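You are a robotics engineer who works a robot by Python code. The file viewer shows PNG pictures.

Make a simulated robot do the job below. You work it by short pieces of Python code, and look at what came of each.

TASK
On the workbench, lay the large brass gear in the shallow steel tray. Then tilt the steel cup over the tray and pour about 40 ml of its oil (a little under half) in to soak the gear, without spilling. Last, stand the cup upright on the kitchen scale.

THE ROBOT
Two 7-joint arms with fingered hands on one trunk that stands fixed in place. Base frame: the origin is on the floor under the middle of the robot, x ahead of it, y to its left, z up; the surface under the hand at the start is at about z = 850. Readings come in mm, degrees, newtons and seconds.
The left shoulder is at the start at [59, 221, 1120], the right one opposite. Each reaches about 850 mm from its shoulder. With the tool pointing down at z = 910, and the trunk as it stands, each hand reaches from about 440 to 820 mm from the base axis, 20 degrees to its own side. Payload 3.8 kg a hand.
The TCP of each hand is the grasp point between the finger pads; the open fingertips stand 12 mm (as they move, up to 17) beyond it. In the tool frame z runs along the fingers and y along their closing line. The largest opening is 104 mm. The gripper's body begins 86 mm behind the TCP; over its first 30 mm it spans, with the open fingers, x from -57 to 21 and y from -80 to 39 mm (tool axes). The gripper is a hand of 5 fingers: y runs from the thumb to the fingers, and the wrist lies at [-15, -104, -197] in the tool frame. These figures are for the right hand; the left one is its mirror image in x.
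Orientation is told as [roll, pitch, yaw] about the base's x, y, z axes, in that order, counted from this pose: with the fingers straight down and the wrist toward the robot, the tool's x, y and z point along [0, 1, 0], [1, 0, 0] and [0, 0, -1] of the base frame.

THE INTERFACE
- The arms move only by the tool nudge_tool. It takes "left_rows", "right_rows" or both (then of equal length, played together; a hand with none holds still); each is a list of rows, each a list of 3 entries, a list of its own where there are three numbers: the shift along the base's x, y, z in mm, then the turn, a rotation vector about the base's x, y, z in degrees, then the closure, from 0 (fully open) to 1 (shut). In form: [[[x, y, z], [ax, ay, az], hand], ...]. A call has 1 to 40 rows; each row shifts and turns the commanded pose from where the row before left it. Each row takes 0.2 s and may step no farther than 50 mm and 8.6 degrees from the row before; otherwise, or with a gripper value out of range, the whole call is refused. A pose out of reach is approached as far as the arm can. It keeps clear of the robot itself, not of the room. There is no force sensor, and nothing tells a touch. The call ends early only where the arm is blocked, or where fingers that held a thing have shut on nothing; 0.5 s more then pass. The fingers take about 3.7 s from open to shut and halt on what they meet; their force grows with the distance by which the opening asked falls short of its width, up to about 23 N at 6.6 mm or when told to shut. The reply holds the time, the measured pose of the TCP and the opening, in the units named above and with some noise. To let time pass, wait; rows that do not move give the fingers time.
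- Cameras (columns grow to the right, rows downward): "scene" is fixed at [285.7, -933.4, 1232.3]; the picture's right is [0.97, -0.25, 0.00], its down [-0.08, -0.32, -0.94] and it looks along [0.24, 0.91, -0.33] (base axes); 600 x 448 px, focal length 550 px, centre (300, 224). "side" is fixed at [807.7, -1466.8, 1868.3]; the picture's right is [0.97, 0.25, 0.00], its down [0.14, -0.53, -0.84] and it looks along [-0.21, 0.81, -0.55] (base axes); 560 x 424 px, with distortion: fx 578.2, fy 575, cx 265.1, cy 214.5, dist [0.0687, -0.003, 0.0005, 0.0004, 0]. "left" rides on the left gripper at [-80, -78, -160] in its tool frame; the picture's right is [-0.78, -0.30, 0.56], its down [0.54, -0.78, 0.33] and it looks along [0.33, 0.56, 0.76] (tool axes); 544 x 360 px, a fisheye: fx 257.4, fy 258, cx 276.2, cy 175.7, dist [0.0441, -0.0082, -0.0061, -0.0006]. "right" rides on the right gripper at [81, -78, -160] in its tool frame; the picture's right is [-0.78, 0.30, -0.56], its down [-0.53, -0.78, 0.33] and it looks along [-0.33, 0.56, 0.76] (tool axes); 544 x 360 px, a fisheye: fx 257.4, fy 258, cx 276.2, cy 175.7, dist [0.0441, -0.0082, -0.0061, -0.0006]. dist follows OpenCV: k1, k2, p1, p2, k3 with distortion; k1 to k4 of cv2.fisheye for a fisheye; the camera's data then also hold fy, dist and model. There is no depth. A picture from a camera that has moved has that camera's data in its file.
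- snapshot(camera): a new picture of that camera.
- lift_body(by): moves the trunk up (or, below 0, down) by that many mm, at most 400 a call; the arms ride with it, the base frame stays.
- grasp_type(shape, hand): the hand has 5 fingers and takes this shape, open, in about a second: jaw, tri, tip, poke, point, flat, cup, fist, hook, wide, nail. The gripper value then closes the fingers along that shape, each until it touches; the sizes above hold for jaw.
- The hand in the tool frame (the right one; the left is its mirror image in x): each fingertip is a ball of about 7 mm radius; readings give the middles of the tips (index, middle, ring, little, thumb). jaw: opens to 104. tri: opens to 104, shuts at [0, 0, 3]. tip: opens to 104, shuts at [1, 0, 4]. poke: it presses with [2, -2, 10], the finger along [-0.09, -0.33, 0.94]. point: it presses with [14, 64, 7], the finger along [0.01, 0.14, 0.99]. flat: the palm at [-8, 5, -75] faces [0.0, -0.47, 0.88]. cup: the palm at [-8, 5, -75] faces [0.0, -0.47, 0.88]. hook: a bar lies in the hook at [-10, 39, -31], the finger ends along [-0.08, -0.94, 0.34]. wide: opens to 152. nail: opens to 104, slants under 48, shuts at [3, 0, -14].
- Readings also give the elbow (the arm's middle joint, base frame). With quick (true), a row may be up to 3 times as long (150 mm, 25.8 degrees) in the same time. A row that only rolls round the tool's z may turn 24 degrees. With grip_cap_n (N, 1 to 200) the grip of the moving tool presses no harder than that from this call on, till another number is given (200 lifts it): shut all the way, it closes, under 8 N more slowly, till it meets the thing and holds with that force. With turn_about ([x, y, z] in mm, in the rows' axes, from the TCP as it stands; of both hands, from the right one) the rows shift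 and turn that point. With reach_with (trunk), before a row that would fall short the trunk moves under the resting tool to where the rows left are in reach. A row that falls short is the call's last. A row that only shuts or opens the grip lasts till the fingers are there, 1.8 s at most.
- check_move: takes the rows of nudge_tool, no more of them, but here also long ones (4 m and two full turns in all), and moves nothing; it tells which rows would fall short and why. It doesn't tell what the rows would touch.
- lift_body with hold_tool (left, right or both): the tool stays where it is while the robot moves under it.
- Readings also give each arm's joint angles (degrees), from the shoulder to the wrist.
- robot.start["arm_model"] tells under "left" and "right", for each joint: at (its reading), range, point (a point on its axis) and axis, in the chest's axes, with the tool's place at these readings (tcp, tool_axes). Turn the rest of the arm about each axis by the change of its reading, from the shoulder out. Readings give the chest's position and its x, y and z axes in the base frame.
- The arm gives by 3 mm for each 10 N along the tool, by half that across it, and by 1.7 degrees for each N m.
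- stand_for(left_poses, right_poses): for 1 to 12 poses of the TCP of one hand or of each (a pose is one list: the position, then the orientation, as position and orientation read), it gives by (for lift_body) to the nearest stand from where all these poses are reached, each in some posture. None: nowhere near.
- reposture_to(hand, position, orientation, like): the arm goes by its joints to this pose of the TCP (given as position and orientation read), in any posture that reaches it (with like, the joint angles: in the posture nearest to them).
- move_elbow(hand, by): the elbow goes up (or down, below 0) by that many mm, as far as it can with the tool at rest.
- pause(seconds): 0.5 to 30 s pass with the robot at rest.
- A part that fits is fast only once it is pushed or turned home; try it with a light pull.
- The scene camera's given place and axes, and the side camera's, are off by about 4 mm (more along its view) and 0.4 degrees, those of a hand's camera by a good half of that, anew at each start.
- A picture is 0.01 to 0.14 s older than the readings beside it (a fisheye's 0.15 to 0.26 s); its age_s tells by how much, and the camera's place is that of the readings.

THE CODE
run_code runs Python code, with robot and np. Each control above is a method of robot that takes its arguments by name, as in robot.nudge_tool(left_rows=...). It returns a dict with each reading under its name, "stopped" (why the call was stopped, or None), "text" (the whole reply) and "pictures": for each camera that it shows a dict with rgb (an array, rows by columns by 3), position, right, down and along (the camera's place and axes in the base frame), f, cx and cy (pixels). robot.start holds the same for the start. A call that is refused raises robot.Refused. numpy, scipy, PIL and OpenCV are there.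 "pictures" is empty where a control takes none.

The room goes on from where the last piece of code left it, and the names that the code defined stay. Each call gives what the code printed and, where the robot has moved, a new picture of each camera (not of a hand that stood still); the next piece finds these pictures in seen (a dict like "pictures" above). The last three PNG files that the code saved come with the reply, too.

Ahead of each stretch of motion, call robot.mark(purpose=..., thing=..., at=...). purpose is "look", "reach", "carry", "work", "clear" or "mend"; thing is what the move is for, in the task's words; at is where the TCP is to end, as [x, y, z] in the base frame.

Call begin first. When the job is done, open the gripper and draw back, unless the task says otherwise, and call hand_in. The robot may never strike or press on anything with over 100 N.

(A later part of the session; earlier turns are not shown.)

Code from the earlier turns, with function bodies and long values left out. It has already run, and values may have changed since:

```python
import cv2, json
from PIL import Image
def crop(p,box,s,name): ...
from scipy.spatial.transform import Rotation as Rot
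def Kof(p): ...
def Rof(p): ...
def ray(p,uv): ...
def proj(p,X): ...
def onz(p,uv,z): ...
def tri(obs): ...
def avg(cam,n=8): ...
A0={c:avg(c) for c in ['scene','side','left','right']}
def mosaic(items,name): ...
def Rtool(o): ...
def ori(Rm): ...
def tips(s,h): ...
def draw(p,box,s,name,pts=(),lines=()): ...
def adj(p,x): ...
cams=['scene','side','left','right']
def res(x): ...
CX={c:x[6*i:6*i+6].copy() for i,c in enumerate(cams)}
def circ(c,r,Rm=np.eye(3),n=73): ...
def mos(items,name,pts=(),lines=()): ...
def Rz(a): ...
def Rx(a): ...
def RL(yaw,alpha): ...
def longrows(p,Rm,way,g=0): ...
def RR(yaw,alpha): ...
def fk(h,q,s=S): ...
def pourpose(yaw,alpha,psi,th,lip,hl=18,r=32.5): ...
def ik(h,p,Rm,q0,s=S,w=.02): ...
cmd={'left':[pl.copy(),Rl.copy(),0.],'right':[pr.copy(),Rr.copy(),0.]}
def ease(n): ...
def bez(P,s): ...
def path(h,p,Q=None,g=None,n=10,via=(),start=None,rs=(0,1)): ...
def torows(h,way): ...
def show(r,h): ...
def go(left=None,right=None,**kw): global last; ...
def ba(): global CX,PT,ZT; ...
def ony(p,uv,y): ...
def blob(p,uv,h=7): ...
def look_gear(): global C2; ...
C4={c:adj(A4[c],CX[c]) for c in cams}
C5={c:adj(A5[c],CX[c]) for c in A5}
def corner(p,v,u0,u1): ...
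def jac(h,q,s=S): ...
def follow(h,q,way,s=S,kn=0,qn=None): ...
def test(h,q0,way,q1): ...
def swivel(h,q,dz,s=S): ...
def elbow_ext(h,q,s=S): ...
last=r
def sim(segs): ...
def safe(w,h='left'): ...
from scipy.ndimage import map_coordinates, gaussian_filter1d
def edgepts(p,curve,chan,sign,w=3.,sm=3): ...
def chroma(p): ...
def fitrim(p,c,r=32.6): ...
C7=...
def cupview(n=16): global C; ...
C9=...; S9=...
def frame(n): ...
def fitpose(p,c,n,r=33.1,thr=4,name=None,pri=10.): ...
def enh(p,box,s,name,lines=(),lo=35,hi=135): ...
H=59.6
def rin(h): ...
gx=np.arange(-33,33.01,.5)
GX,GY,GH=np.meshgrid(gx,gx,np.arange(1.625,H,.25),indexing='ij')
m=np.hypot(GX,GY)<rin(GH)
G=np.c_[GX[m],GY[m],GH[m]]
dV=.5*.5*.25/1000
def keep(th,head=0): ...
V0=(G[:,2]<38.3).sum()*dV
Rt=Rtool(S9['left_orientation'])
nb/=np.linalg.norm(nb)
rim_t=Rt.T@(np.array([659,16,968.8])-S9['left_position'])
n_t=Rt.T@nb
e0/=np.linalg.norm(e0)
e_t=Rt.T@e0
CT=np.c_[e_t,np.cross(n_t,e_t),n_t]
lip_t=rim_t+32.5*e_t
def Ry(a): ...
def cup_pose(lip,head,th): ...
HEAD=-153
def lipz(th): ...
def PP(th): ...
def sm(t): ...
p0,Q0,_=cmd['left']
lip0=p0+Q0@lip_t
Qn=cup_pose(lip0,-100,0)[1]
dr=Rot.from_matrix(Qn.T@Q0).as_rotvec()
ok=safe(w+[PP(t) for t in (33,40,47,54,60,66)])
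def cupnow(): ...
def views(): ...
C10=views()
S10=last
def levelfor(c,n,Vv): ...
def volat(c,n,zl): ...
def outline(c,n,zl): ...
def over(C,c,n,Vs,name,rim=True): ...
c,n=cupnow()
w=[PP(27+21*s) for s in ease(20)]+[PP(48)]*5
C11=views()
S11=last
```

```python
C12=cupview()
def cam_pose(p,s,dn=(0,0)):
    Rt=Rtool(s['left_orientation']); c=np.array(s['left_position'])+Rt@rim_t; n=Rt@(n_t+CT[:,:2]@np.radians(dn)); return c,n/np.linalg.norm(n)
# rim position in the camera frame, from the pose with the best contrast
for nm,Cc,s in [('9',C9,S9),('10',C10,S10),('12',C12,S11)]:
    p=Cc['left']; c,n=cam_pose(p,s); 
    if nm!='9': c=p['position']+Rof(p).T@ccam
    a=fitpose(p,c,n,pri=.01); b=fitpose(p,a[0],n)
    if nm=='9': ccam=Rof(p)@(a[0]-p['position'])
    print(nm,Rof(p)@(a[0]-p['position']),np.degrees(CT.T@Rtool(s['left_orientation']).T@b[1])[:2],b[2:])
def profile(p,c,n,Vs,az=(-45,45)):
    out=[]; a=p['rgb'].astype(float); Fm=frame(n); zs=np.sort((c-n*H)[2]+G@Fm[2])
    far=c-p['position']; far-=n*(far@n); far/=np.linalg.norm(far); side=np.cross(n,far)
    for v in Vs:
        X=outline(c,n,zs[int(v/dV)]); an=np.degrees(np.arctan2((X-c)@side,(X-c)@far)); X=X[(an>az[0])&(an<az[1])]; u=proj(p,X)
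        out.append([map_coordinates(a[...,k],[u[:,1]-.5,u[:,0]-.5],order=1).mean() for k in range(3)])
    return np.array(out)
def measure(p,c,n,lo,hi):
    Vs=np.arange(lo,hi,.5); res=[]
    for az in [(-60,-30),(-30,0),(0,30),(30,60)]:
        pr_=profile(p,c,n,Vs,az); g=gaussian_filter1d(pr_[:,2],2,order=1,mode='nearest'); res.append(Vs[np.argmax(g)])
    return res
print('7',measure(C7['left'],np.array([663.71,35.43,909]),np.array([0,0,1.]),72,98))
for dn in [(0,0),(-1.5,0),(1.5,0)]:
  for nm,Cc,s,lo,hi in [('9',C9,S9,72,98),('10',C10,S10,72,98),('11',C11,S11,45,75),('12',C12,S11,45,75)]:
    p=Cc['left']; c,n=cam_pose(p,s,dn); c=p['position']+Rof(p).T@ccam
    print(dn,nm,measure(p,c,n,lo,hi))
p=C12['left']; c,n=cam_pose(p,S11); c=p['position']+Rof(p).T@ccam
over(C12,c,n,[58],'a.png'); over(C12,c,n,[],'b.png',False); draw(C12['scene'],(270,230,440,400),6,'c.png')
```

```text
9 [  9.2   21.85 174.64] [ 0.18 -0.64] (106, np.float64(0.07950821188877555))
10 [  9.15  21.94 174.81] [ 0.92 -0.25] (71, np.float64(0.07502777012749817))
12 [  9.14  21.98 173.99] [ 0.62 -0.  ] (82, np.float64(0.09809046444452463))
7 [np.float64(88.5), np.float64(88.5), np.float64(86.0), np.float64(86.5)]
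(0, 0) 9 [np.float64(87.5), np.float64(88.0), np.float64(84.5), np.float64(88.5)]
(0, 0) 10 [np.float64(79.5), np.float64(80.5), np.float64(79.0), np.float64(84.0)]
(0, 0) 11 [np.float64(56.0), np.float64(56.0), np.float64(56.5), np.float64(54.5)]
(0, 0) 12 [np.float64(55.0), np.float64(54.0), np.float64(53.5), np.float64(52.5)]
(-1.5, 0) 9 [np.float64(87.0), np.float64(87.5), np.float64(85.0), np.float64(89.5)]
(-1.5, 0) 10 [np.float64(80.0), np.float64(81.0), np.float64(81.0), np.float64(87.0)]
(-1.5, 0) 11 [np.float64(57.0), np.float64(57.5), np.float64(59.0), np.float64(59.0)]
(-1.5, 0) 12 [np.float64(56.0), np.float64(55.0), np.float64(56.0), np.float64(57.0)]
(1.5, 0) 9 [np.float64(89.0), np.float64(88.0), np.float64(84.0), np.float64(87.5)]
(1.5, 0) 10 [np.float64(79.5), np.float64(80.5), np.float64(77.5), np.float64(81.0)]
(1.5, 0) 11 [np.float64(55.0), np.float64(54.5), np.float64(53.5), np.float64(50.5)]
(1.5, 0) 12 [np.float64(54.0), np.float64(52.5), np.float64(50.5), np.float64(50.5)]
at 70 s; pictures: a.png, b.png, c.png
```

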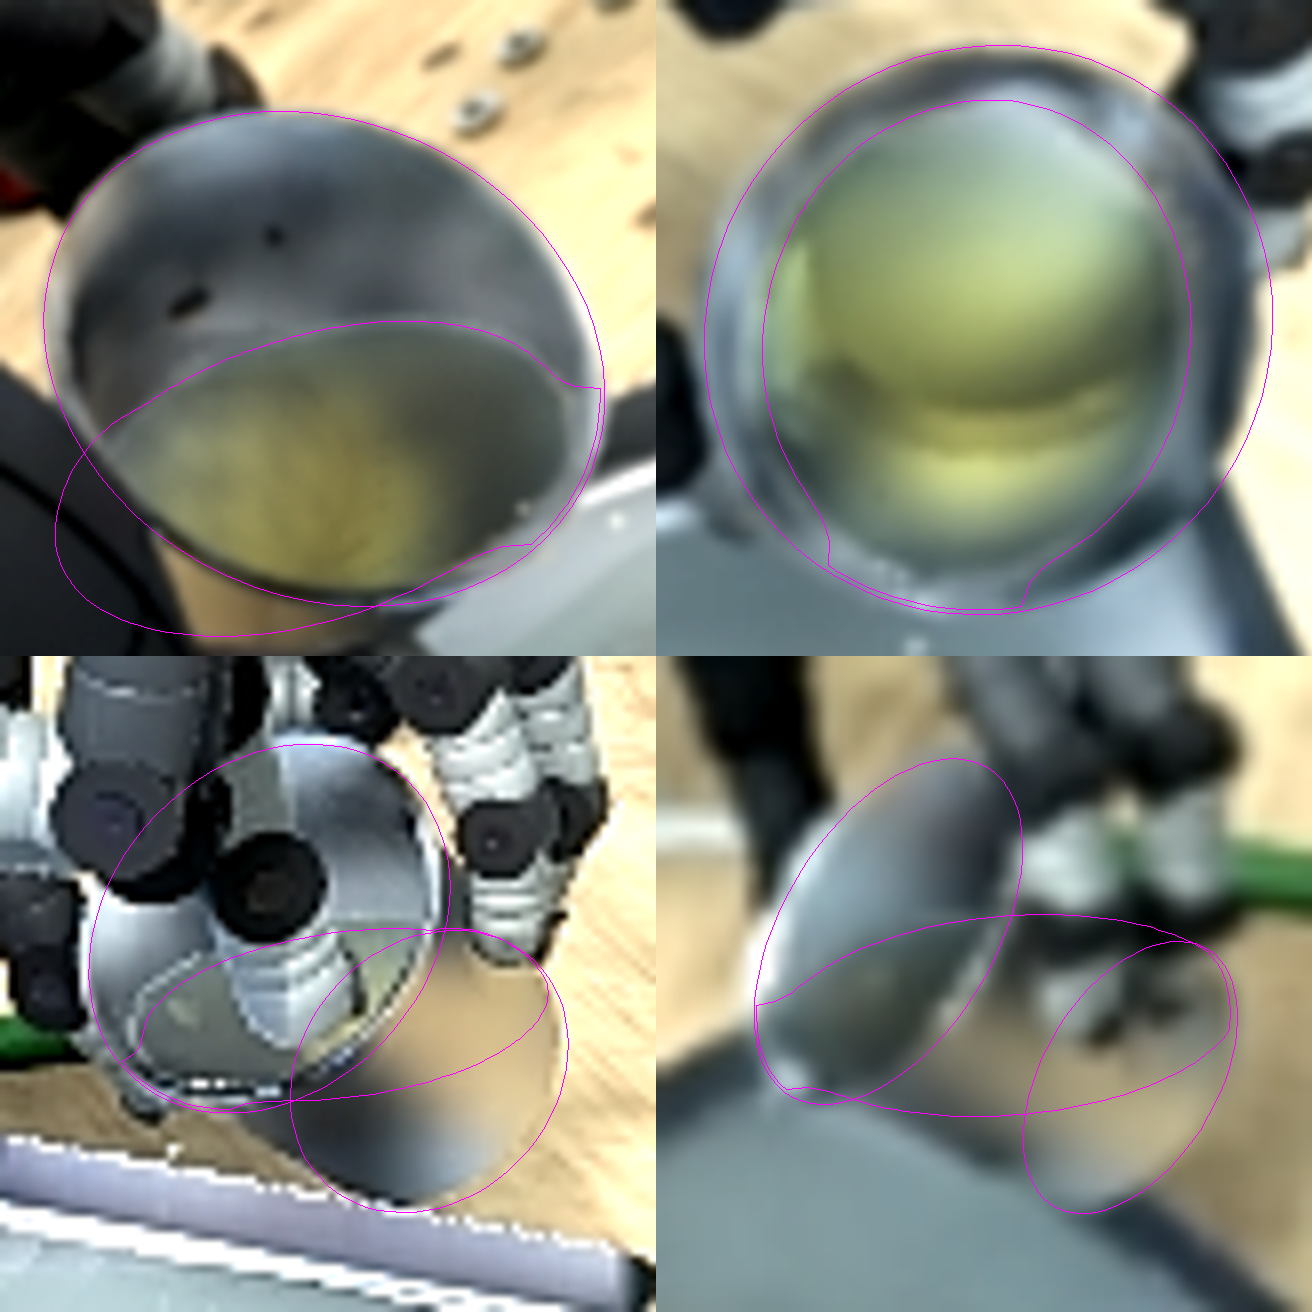

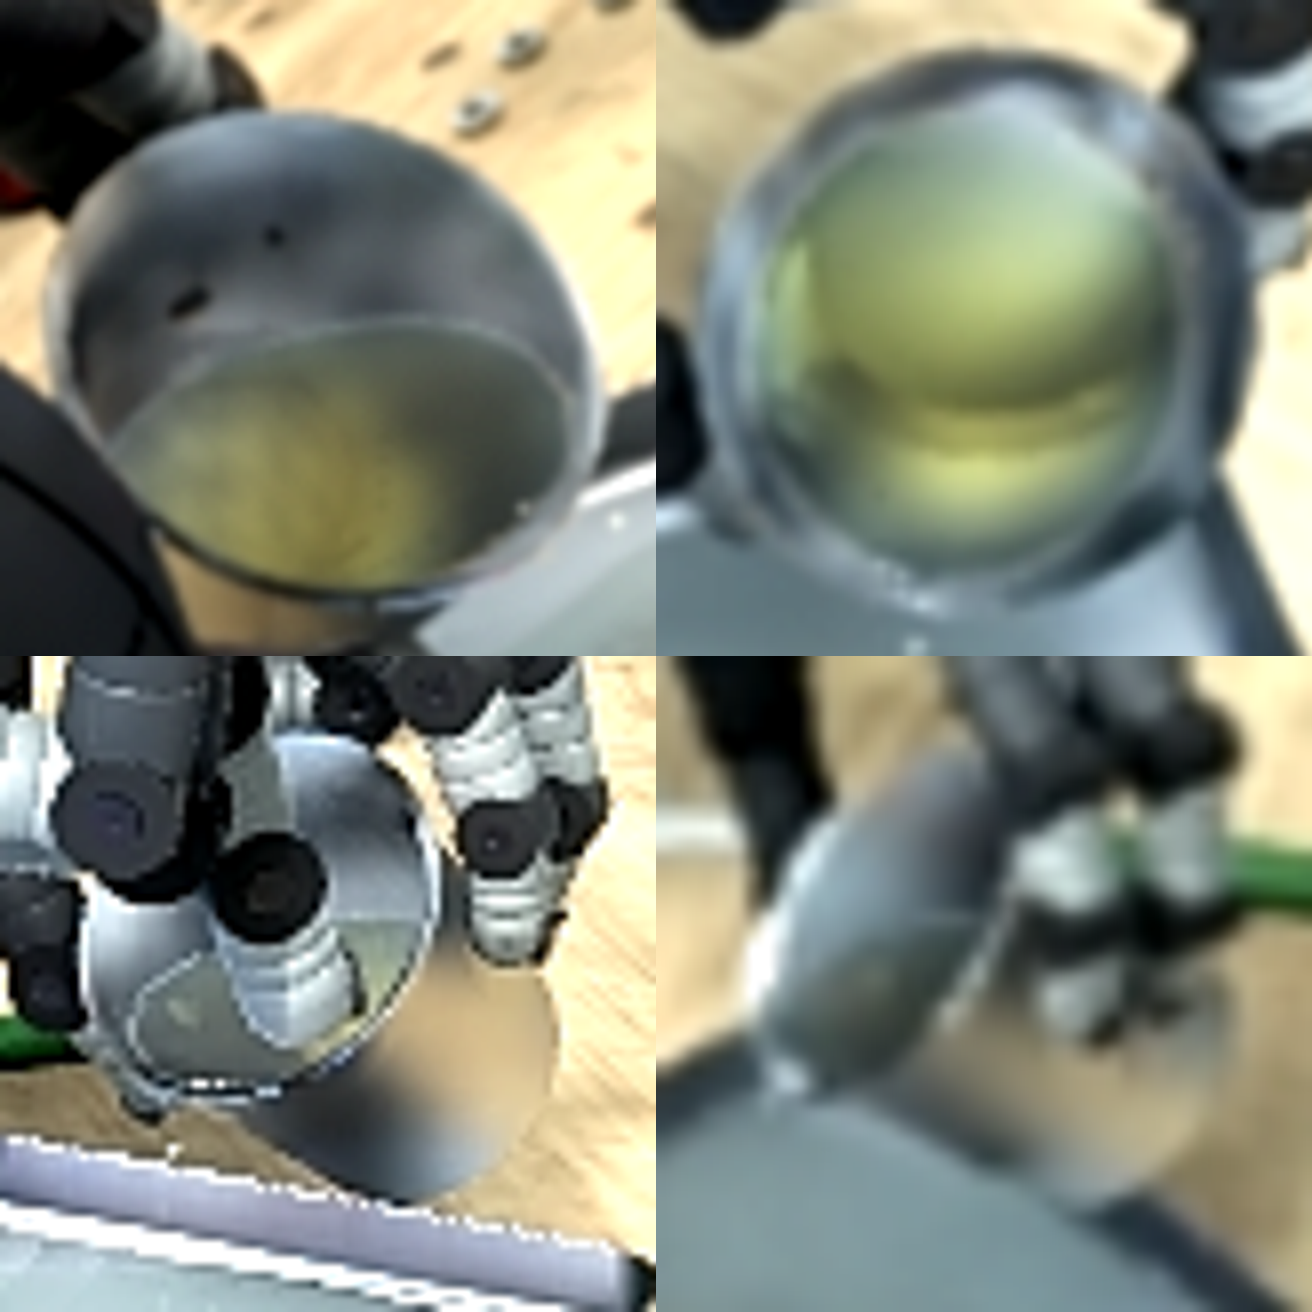

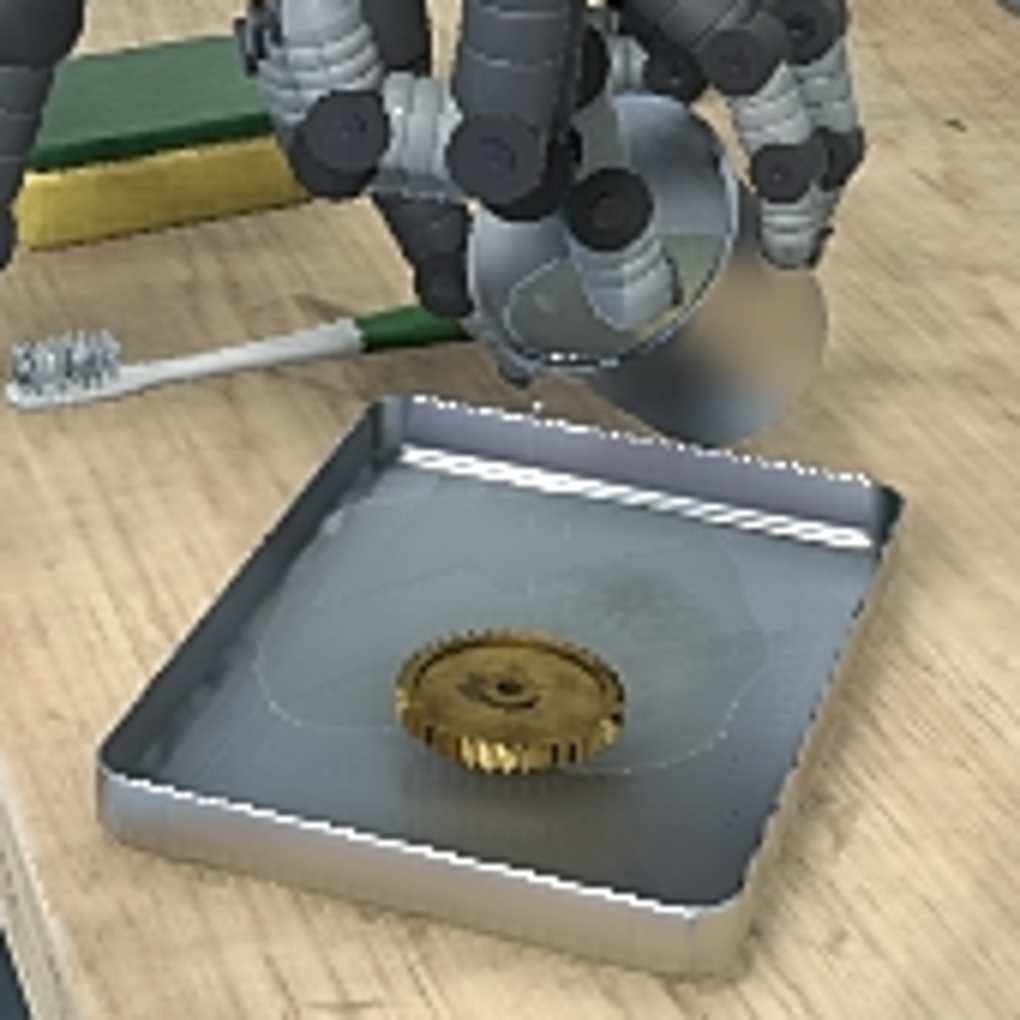

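```python
def unwrap(p,c,n,lo,hi):
    a=p['rgb'].astype(float); Fm=frame(n); zs=np.sort((c-n*H)[2]+G[::3]@Fm[2]); out=[]
    far=c-p['position']; far-=n*(far@n); far/=np.linalg.norm(far); side=np.cross(n,far); AN=np.linspace(-70,70,300)
    Vs=np.linspace(hi,lo,61)
    for v in Vs:
        X=outline(c,n,zs[int(v/dV/3)]); an=np.degrees(np.arctan2((X-c)@side,(X-c)@far)); o=np.argsort(an); u=proj(p,X)[o]
        u=np.c_[np.interp(AN,an[o],u[:,0]),np.interp(AN,an[o],u[:,1])]
        out.append(np.stack([map_coordinates(a[...,k],[u[:,1]-.5,u[:,0]-.5],order=1) for k in range(3)],1))
    out=np.array(out); g=out.mean(2); d2=gaussian_filter1d(g,2.5,axis=0,order=2,mode='nearest')[8:-8]
    B=[d2[:,i:i+60].mean(1) for i in range(0,300,60)]
    print(' bright',[float(Vs[8+np.argmin(b)]) for b in B],' dark',[float(Vs[8+np.argmax(b)]) for b in B])
    im=np.clip(128+6*(out-out.mean((0,2))[None,:,None]),0,255).astype(np.uint8); im=cv2.resize(im,(300,610),interpolation=cv2.INTER_CUBIC)
    for v in range(lo,hi+1,5):
        y=int((hi-v)/(hi-lo)*600+5); cv2.line(im,(0,y),(12,y),(255,0,0),1); cv2.putText(im,str(v),(14,y+4),0,.45,(255,0,0))
    return im
ims=[unwrap(C7['left'],np.array([663.71,35.43,909]),np.array([0,0,1.]),70,100)]
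for nm,Cc,s,lo,hi in [('9',C9,S9,70,100),('10',C10,S10,70,100),('12',C12,S11,45,75)]:
    p=Cc['left']; c,n=cam_pose(p,s); c=p['position']+Rof(p).T@ccam; ims.append(unwrap(p,c,n,lo,hi))
Image.fromarray(np.hstack(ims)).save('a.png')
print([(t,round(keep(t),1)) for t in (47.7,50,52,53,54,55,56)])
```

```text
bright [90.5, 91.5, 92.0, 87.5, 92.0]  dark [85.0, 85.0, 85.0, 82.5, 85.0]
 bright [92.0, 91.0, 91.0, 88.0, 92.5]  dark [84.5, 84.5, 84.0, 80.5, 85.0]
 bright [83.0, 83.5, 85.0, 85.5, 89.5]  dark [89.0, 77.5, 76.5, 78.5, 81.5]
 bright [57.0, 58.0, 58.0, 59.0, 58.0]  dark [60.0, 51.5, 49.5, 49.0, 67.0]
[(47.7, np.float64(52.1)), (50, np.float64(46.5)), (52, np.float64(42.1)), (53, np.float64(39.9)), (54, np.float64(37.8)), (55, np.float64(35.8)), (56, np.float64(33.8))]
at 70 s; pictures: a.png
```

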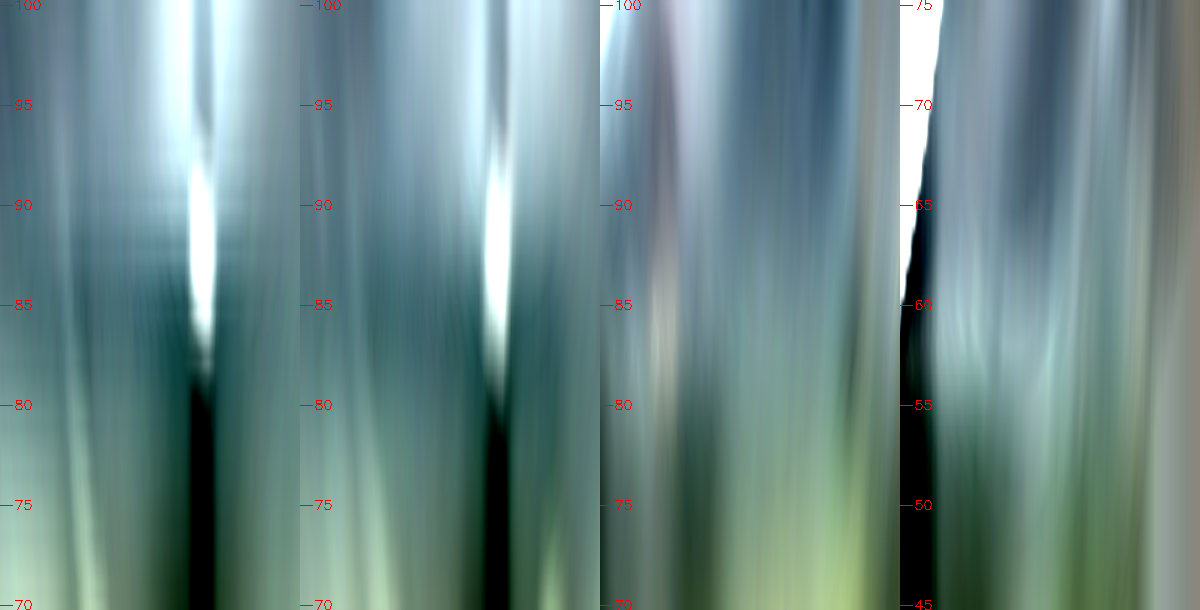

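```python
w=[PP(48+5.7*s) for s in ease(7)]+[PP(53.7)]*12
robot.mark(purpose='work',thing='oil from the steel cup into the tray',at=[float(v) for v in w[-1][0]])
r=go(left=w)
C13=views(); S13=last
p=adj(avg('left',12),CX['left']); c,n=cam_pose(p,S13); c=p['position']+Rof(p).T@ccam
a=fitpose(p,c,n,pri=.01); print(Rof(p)@(a[0]-p['position']))
im=unwrap(C13['left'],c,n,30,60); im=unwrap(p,c,n,30,60)
over(C13,c,n,[45],'b.png')
```

```text
t 73.8 stopped None
  position [555.4, -305.6, 923.0]
  orientation [-3.9, -35.1, -32.8]
  width 50.2
  fingertips [[-8.7, 32.8, 4.0], [8.7, 32.6, 3.4], [25.1, -3.8, -65.1], [37.1, -6.0, -70.7], [0.2, -35.5, 3.0]]
  joint angles [85.3, -8.8, -91.1, 73.3, 7.3, -47.9, 80.9]
  elbow [334.0, 147.7, 1046.9]
  cmd [ 555.66 -304.4   922.02] [ -3.96 -35.   -32.66] 1.0
model [ 536.84 -315.43  936.59] [-0.72 -0.36  0.59] tilt 53.796958994668046
[  9.72  21.84 175.87]
 bright [43.0, 41.5, 41.0, 41.5, 56.0]  dark [46.5, 47.5, 48.5, 49.5, 56.0]
 bright [42.5, 41.5, 41.0, 40.5, 56.0]  dark [46.0, 47.0, 48.5, 49.5, 56.0]
at 78 s; pictures: scene, left, side, a.png, c.png, b.png
```

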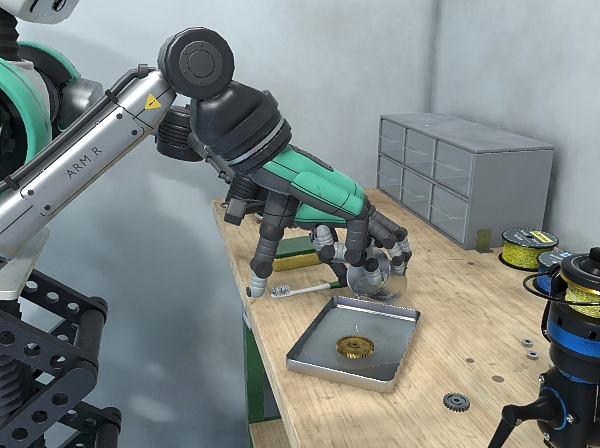

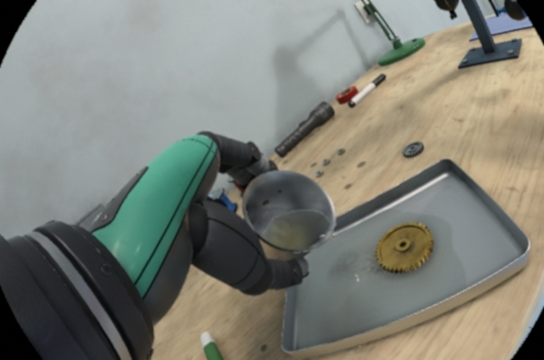

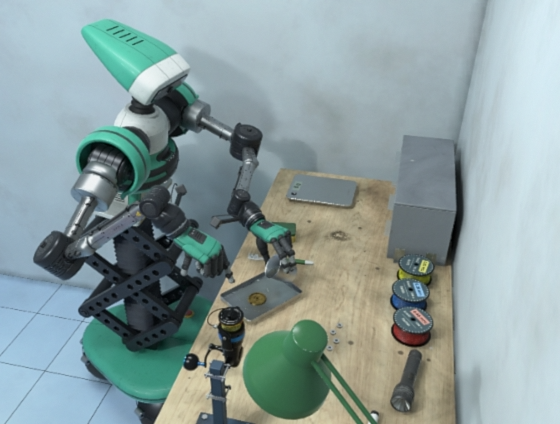

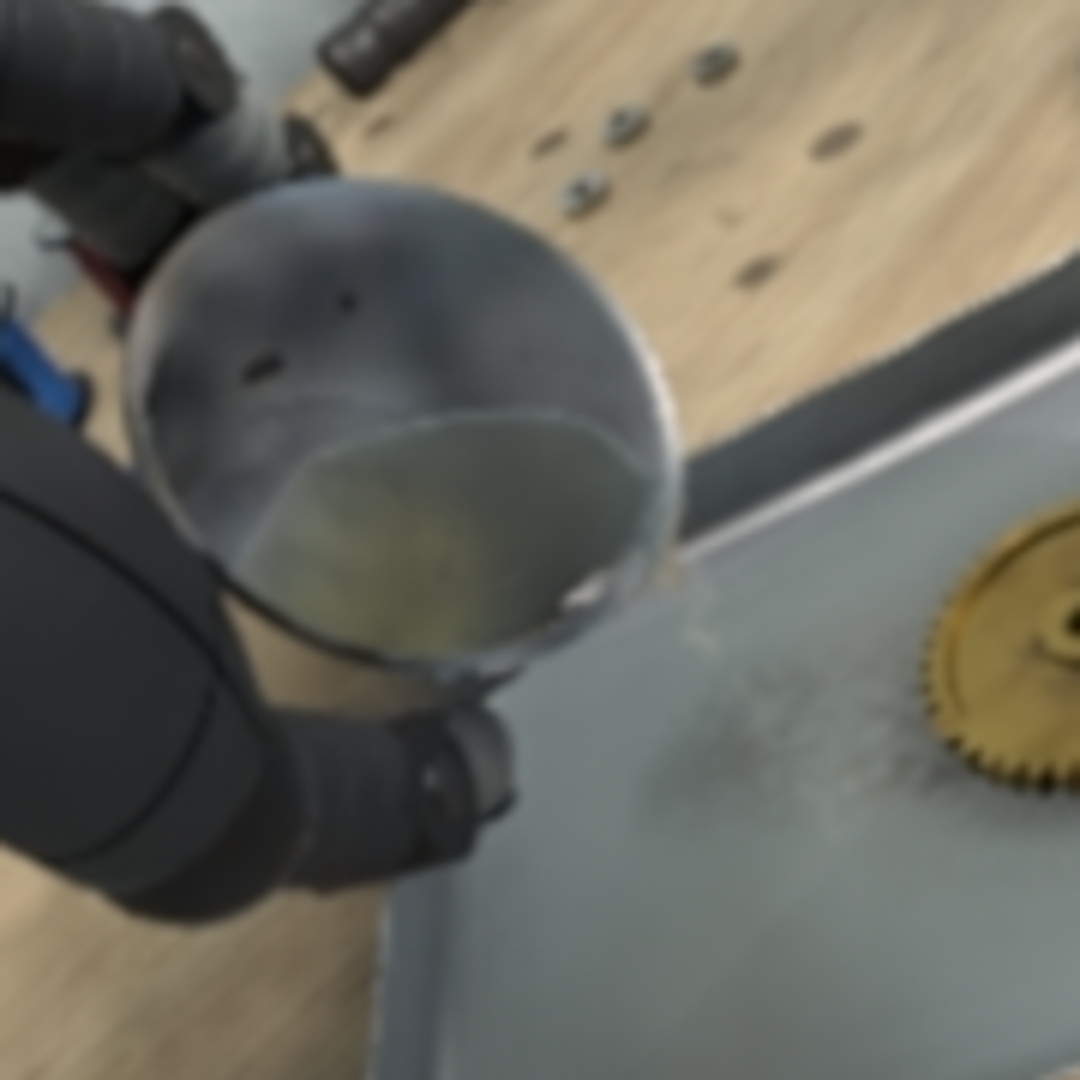

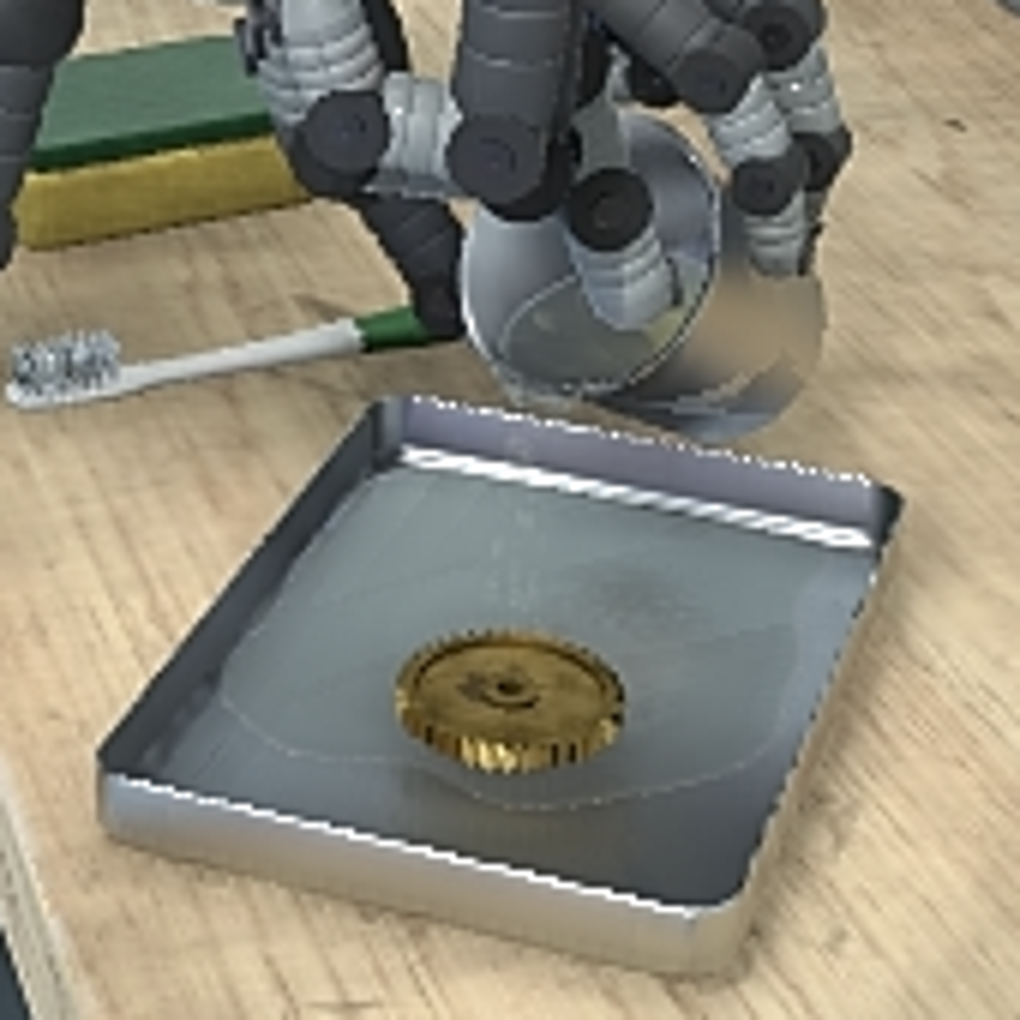

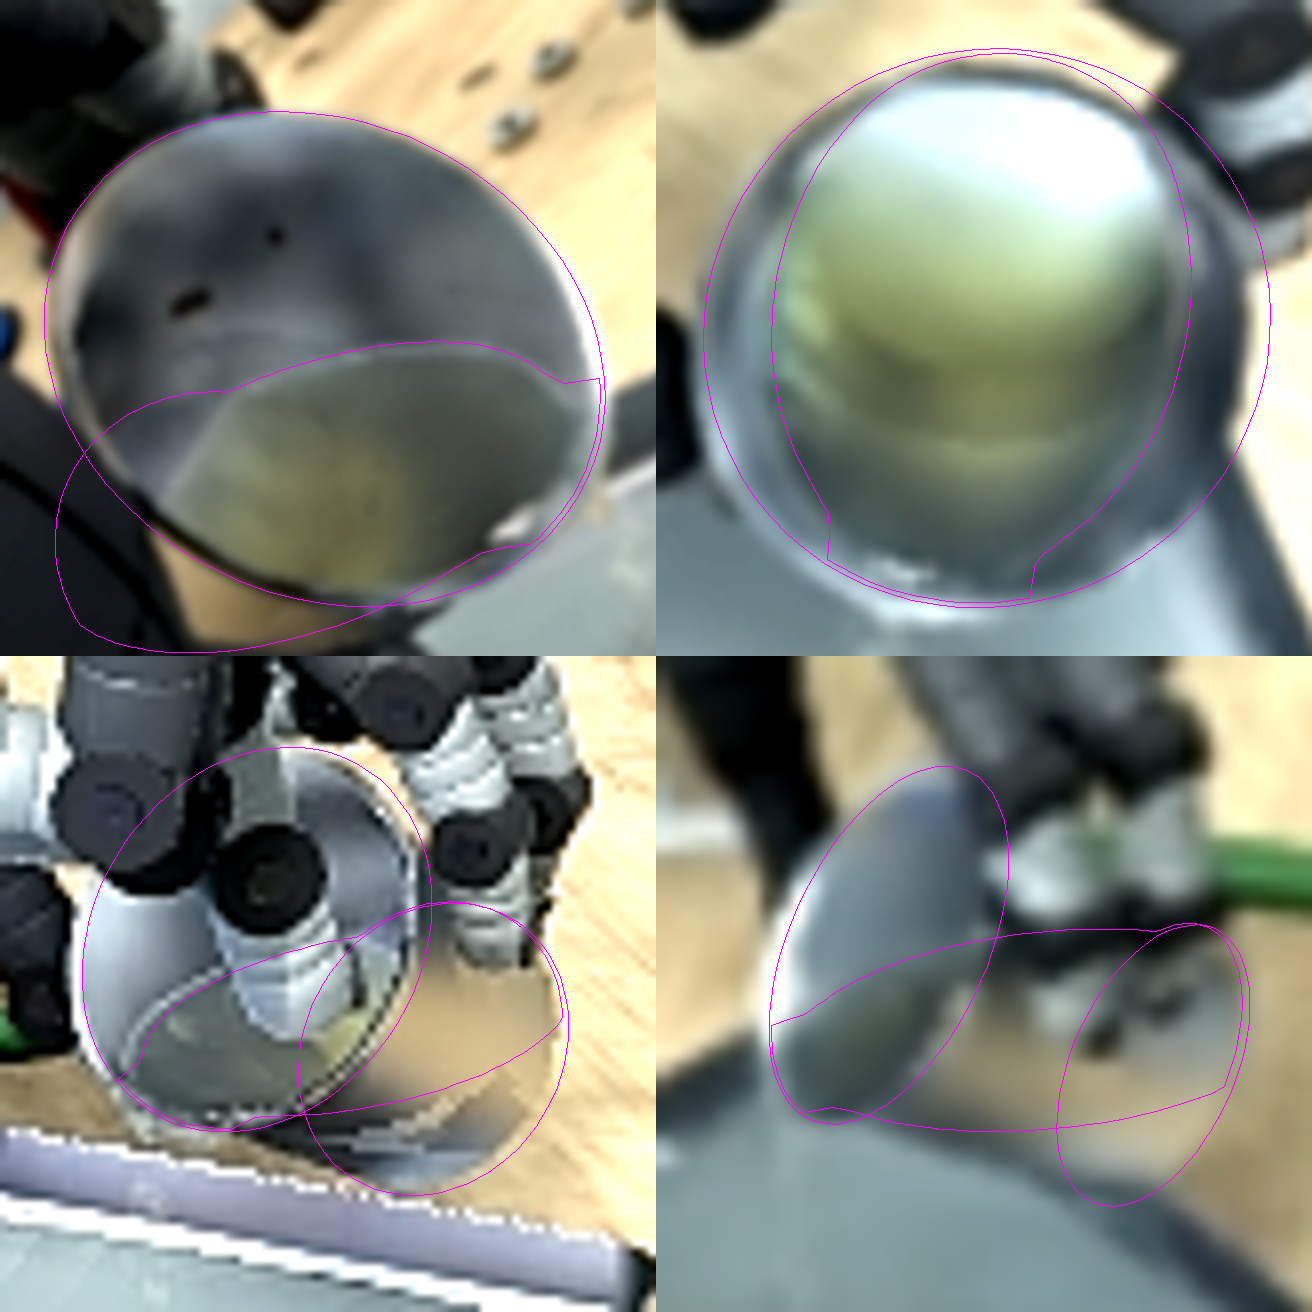

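```python
w=[]
for s in ease(14):
    th=53.7*(1-s); w.append(cup_pose((520,-323,lipz(th)+22*s*s),HEAD,th))
robot.mark(purpose='work',thing='steel cup back upright',at=[float(v) for v in w[-1][0]])
r=go(left=w)
C14=views(); S14=last
p=C14['left']; c,n=cam_pose(p,S14); c=p['position']+Rof(p).T@ccam
a=fitpose(p,c,n,pri=.01); b=fitpose(p,a[0],n); print(Rof(p)@(a[0]-p['position']),b[0],np.degrees(b[1][:2]),b[2:])
unwrap(p,c,n,30,60); unwrap(p,a[0],n,30,60)
over(C14,a[0],n,[44],'b.png')
```

```text
t 80.6 stopped None
  position [550.0, -306.3, 937.9]
  orientation [-48.0, -0.7, -17.7]
  width 49.7
  fingertips [[-8.7, 32.8, 4.0], [8.7, 32.6, 3.4], [25.1, -3.8, -65.1], [37.1, -6.0, -70.7], [0.2, -35.5, 3.0]]
  joint angles [89.0, -5.3, -86.0, 62.0, 69.9, -31.4, 70.6]
  elbow [342.8, 165.9, 1068.6]
  cmd [ 550.07 -307.25  935.63] [-48.04  -0.35 -17.99] 1.0
model [ 548.74 -307.27  962.86] [-0.01  0.    1.  ] tilt 0.35286951877921086
[  9.13  22.02 174.85] [ 549.79 -312.2   961.04] [-0.79 -0.41] (74, np.float64(0.0975988201851834))
 bright [50.5, 51.0, 43.5, 44.5, 45.5]  dark [42.0, 42.5, 37.5, 37.5, 34.0]
 bright [51.5, 51.5, 44.0, 45.0, 46.0]  dark [42.5, 43.0, 38.0, 38.5, 34.5]
at 83 s; pictures: scene, left, side, a.png, c.png, b.png
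```

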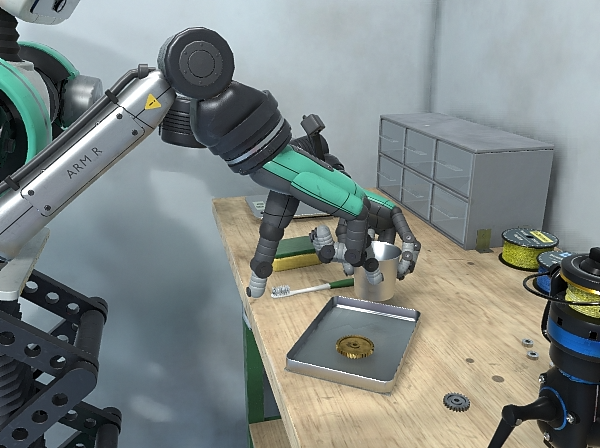

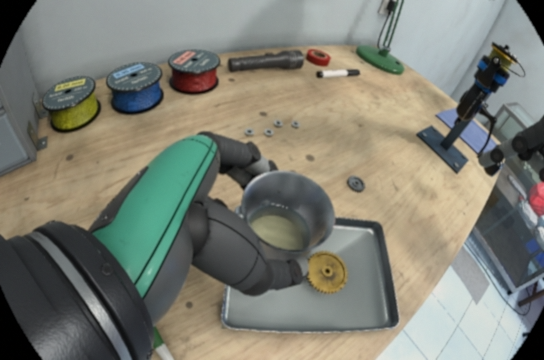

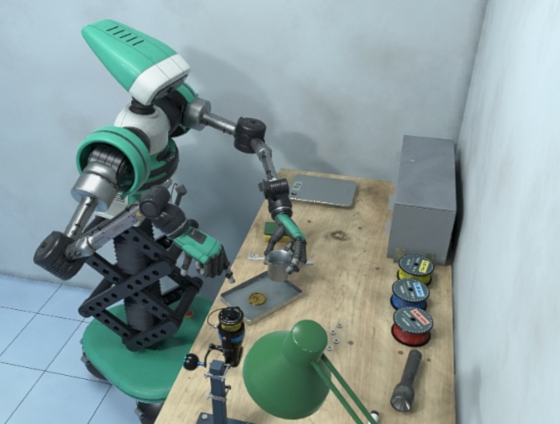

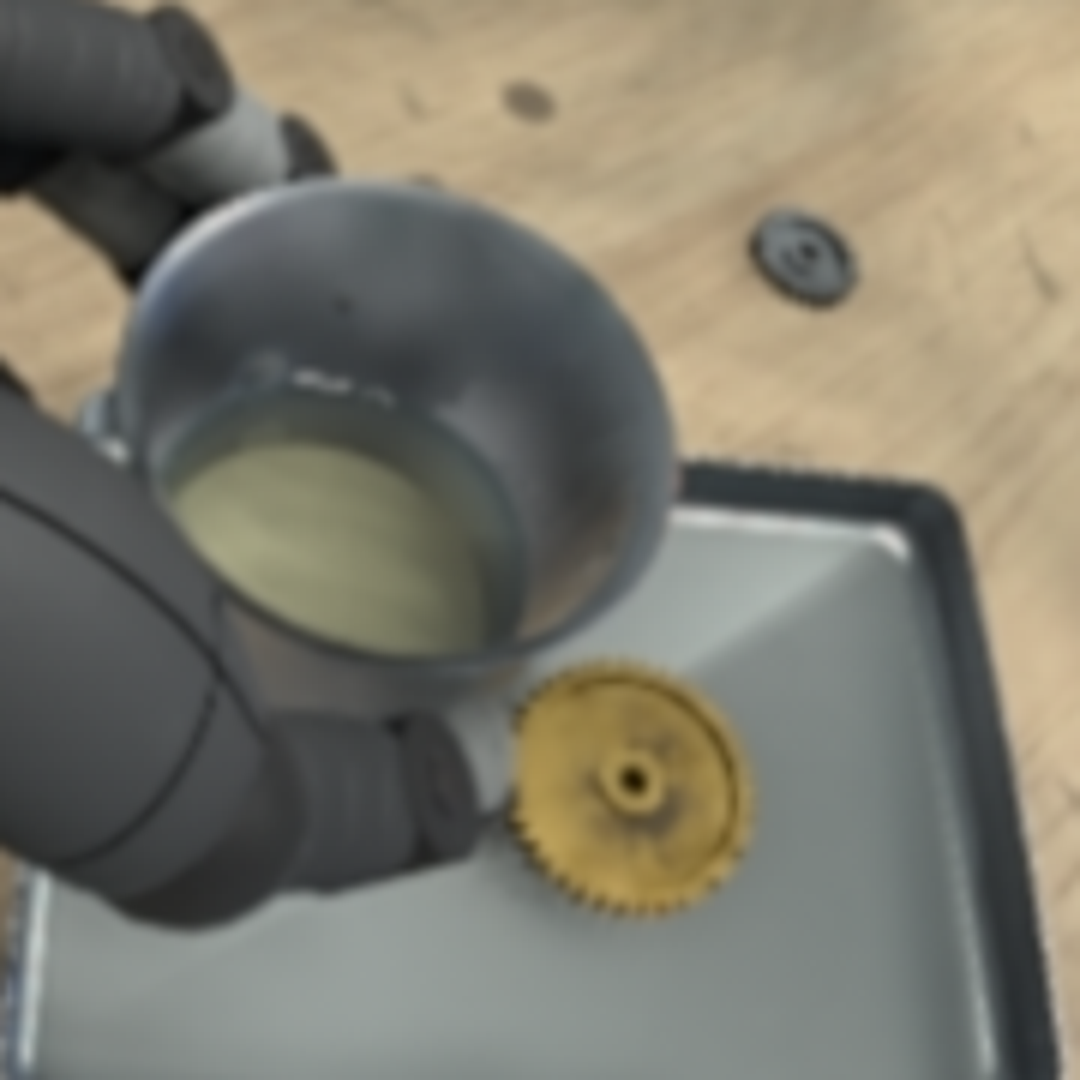

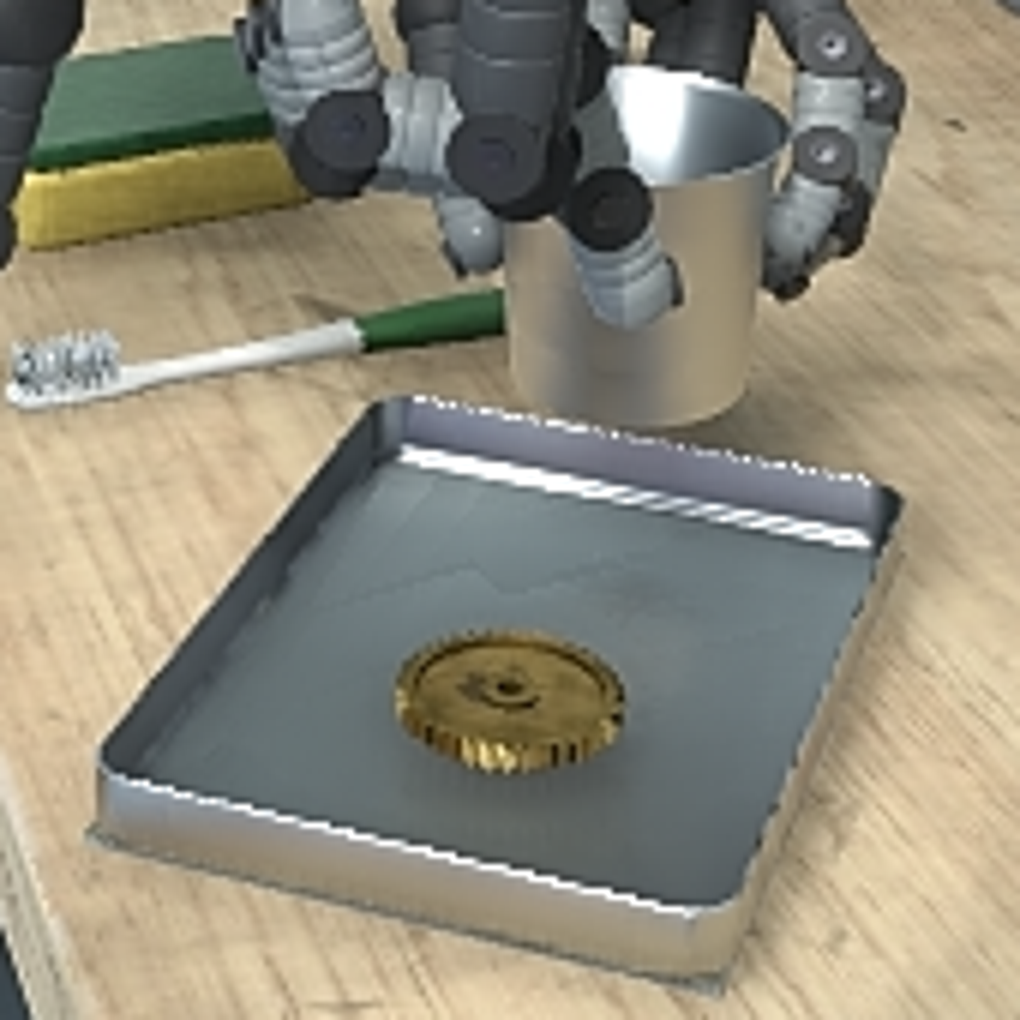

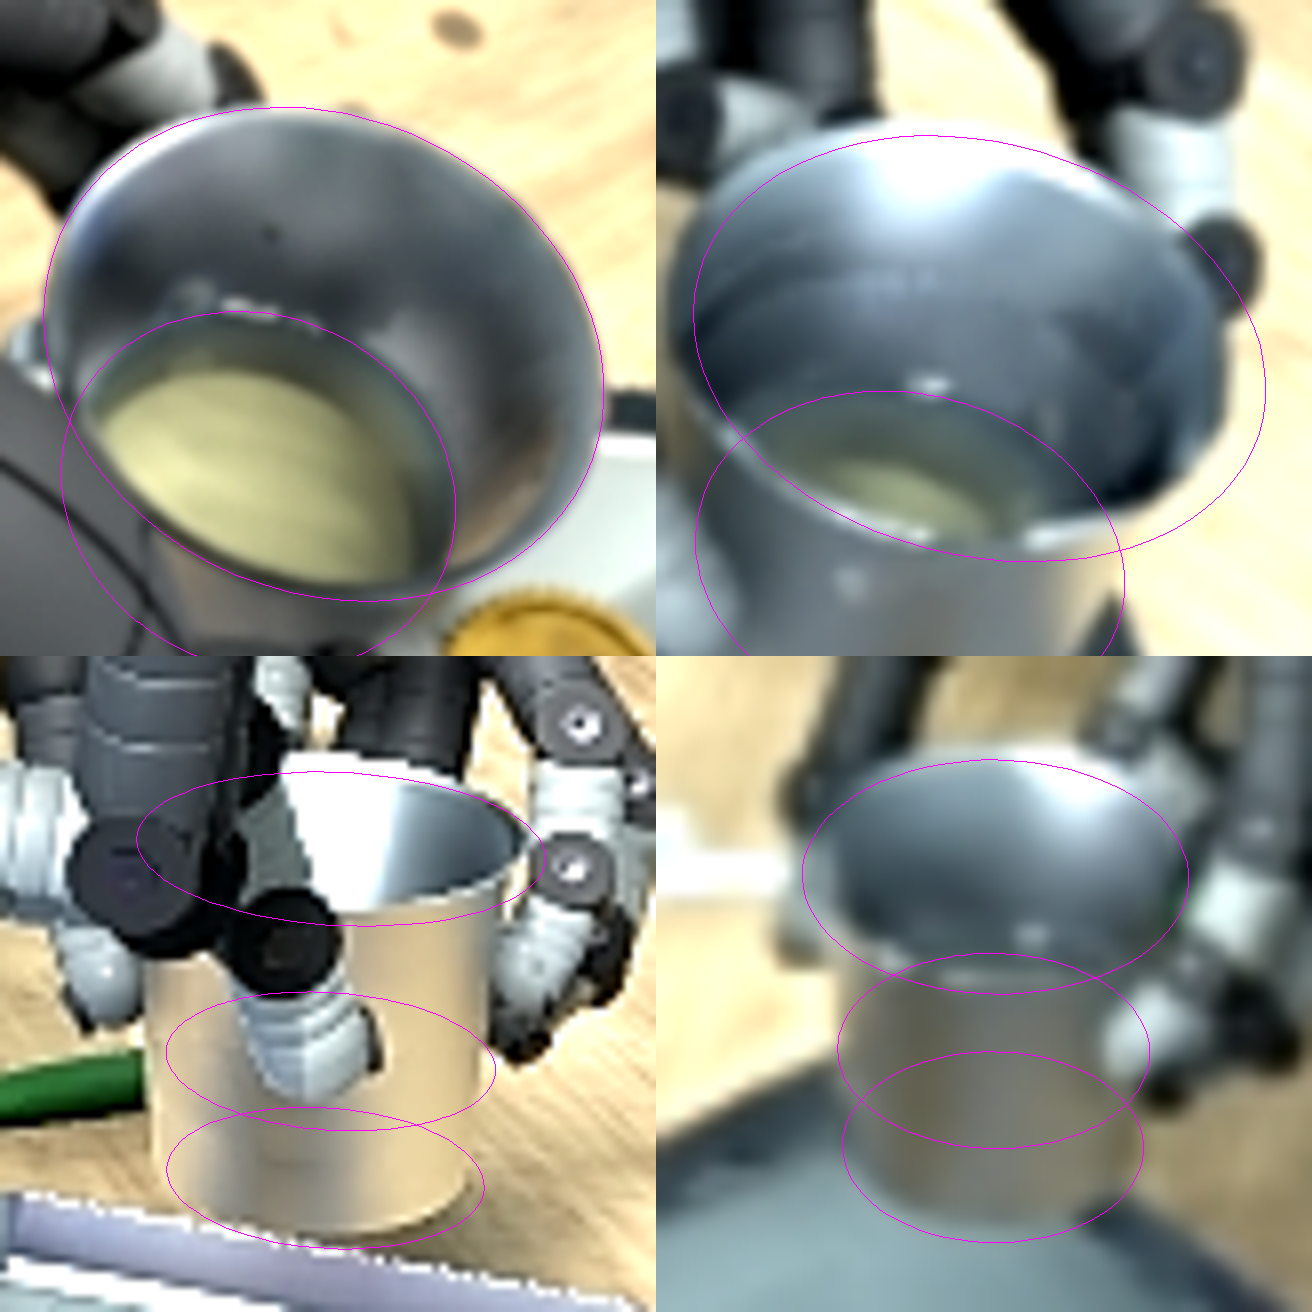

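```python
def ortho(p,x0,x1,y0,y1,z,st=.5):
    xs,ys=np.meshgrid(np.arange(x0,x1,st),np.arange(y1,y0,-st)); u=proj(p,np.c_[xs.ravel(),ys.ravel(),np.full(xs.size,z)]); a=p['rgb'].astype(float)
    return np.stack([map_coordinates(a[...,k],[u[:,1]-.5,u[:,0]-.5],order=1).reshape(xs.shape) for k in range(3)],2)
Z={c:adj(A0[c],CX[c]) for c in cams}
def ncc(a,b):
    a=a.mean(2);b=b.mean(2);a=a-a.mean();b=b-b.mean();return (a*b).sum()/np.sqrt((a*a).sum()*(b*b).sum())
zs=np.arange(858,876,.5)
for nm,a,b,bx in [('disp sc-l5',Z['scene'],C5['left'],(478,510,195,255)),('disp sd-l5',Z['side'],C5['left'],(478,510,195,255)),('disp sc-sd',Z['scene'],Z['side'],(478,510,195,255)),('logo l7-sd',C7['left'],Z['side'],(650,678,195,255)),('logo l7-l0',C7['left'],Z['left'],(650,678,195,245)),('logo l7-l9',C7['left'],C9['left'],(650,678,195,255))]:
    s=[ncc(ortho(a,*bx,z),ortho(b,*bx,z)) for z in zs]; print(nm,zs[np.argmax(s)],round(max(s),2))
ims=[ortho(p,450,710,120,330,867).astype(np.uint8) for p in (Z['scene'],Z['side'],C5['left'],C7['left'])]
Image.fromarray(np.vstack([np.hstack(ims[:2]),np.hstack(ims[2:])])).save('a.png')
def UP(xy,zb,head):
    Q=Rz(head)@CT.T; return [np.array([xy[0],xy[1],zb+H])-Q@rim_t,Q,1.]
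for hd in [-75,-55,-35]:
    print('---',hd); sim([('mid',*UP((620,-40),905,(-153+hd)/2)[:2]),('over',*UP((600,215),905,hd)[:2]),('down',*UP((600,215),867,hd)[:2])])
```

```text
disp sc-l5 867.5 0.71
disp sd-l5 866.5 0.82
disp sc-sd 867.5 0.7
logo l7-sd 867.5 0.89
logo l7-l0 865.0 0.9
logo l7-l9 875.5 0.94
--- -75
mid [ 84.  34. -81. 102.  31. -53. 119.] [ 309.  359. 1052.] ymax 418 xmax 409 zmin 983
over [ 78.  62. -77. 121.  22. -76. 142.] [ 212.  466. 1066.] ymax 523 xmax 368 zmin 982
down [ 75.  62. -79. 119.  16. -73. 146.] [ 211.  463. 1054.] ymax 523 xmax 277 zmin 984
--- -55
mid [ 83.  30. -81. 103.  24. -65. 130.] [ 316.  343. 1047.] ymax 402 xmax 409 zmin 978
over [  79.   49.  -77.  116.   18. -100.  154.] [ 260.  423. 1049.] ymax 483 xmax 377 zmin 976
down [ 76.  49. -80. 114.  15. -97. 157.] [ 257.  421. 1036.] ymax 483 xmax 323 zmin 965
--- -35
mid [ 83.  26. -82. 102.  20. -77. 138.] [ 325.  320. 1044.] ymax 379 xmax 409 zmin 974
over [  79.   36.  -76.  104.   18. -119.  163.] [ 298.  369. 1036.] ymax 432 xmax 387 zmin 965
down [  76.   36.  -78.  102.   16. -116.  166.] [ 294.  367. 1021.] ymax 432 xmax 361 zmin 949
at 83 s; pictures: a.png
```

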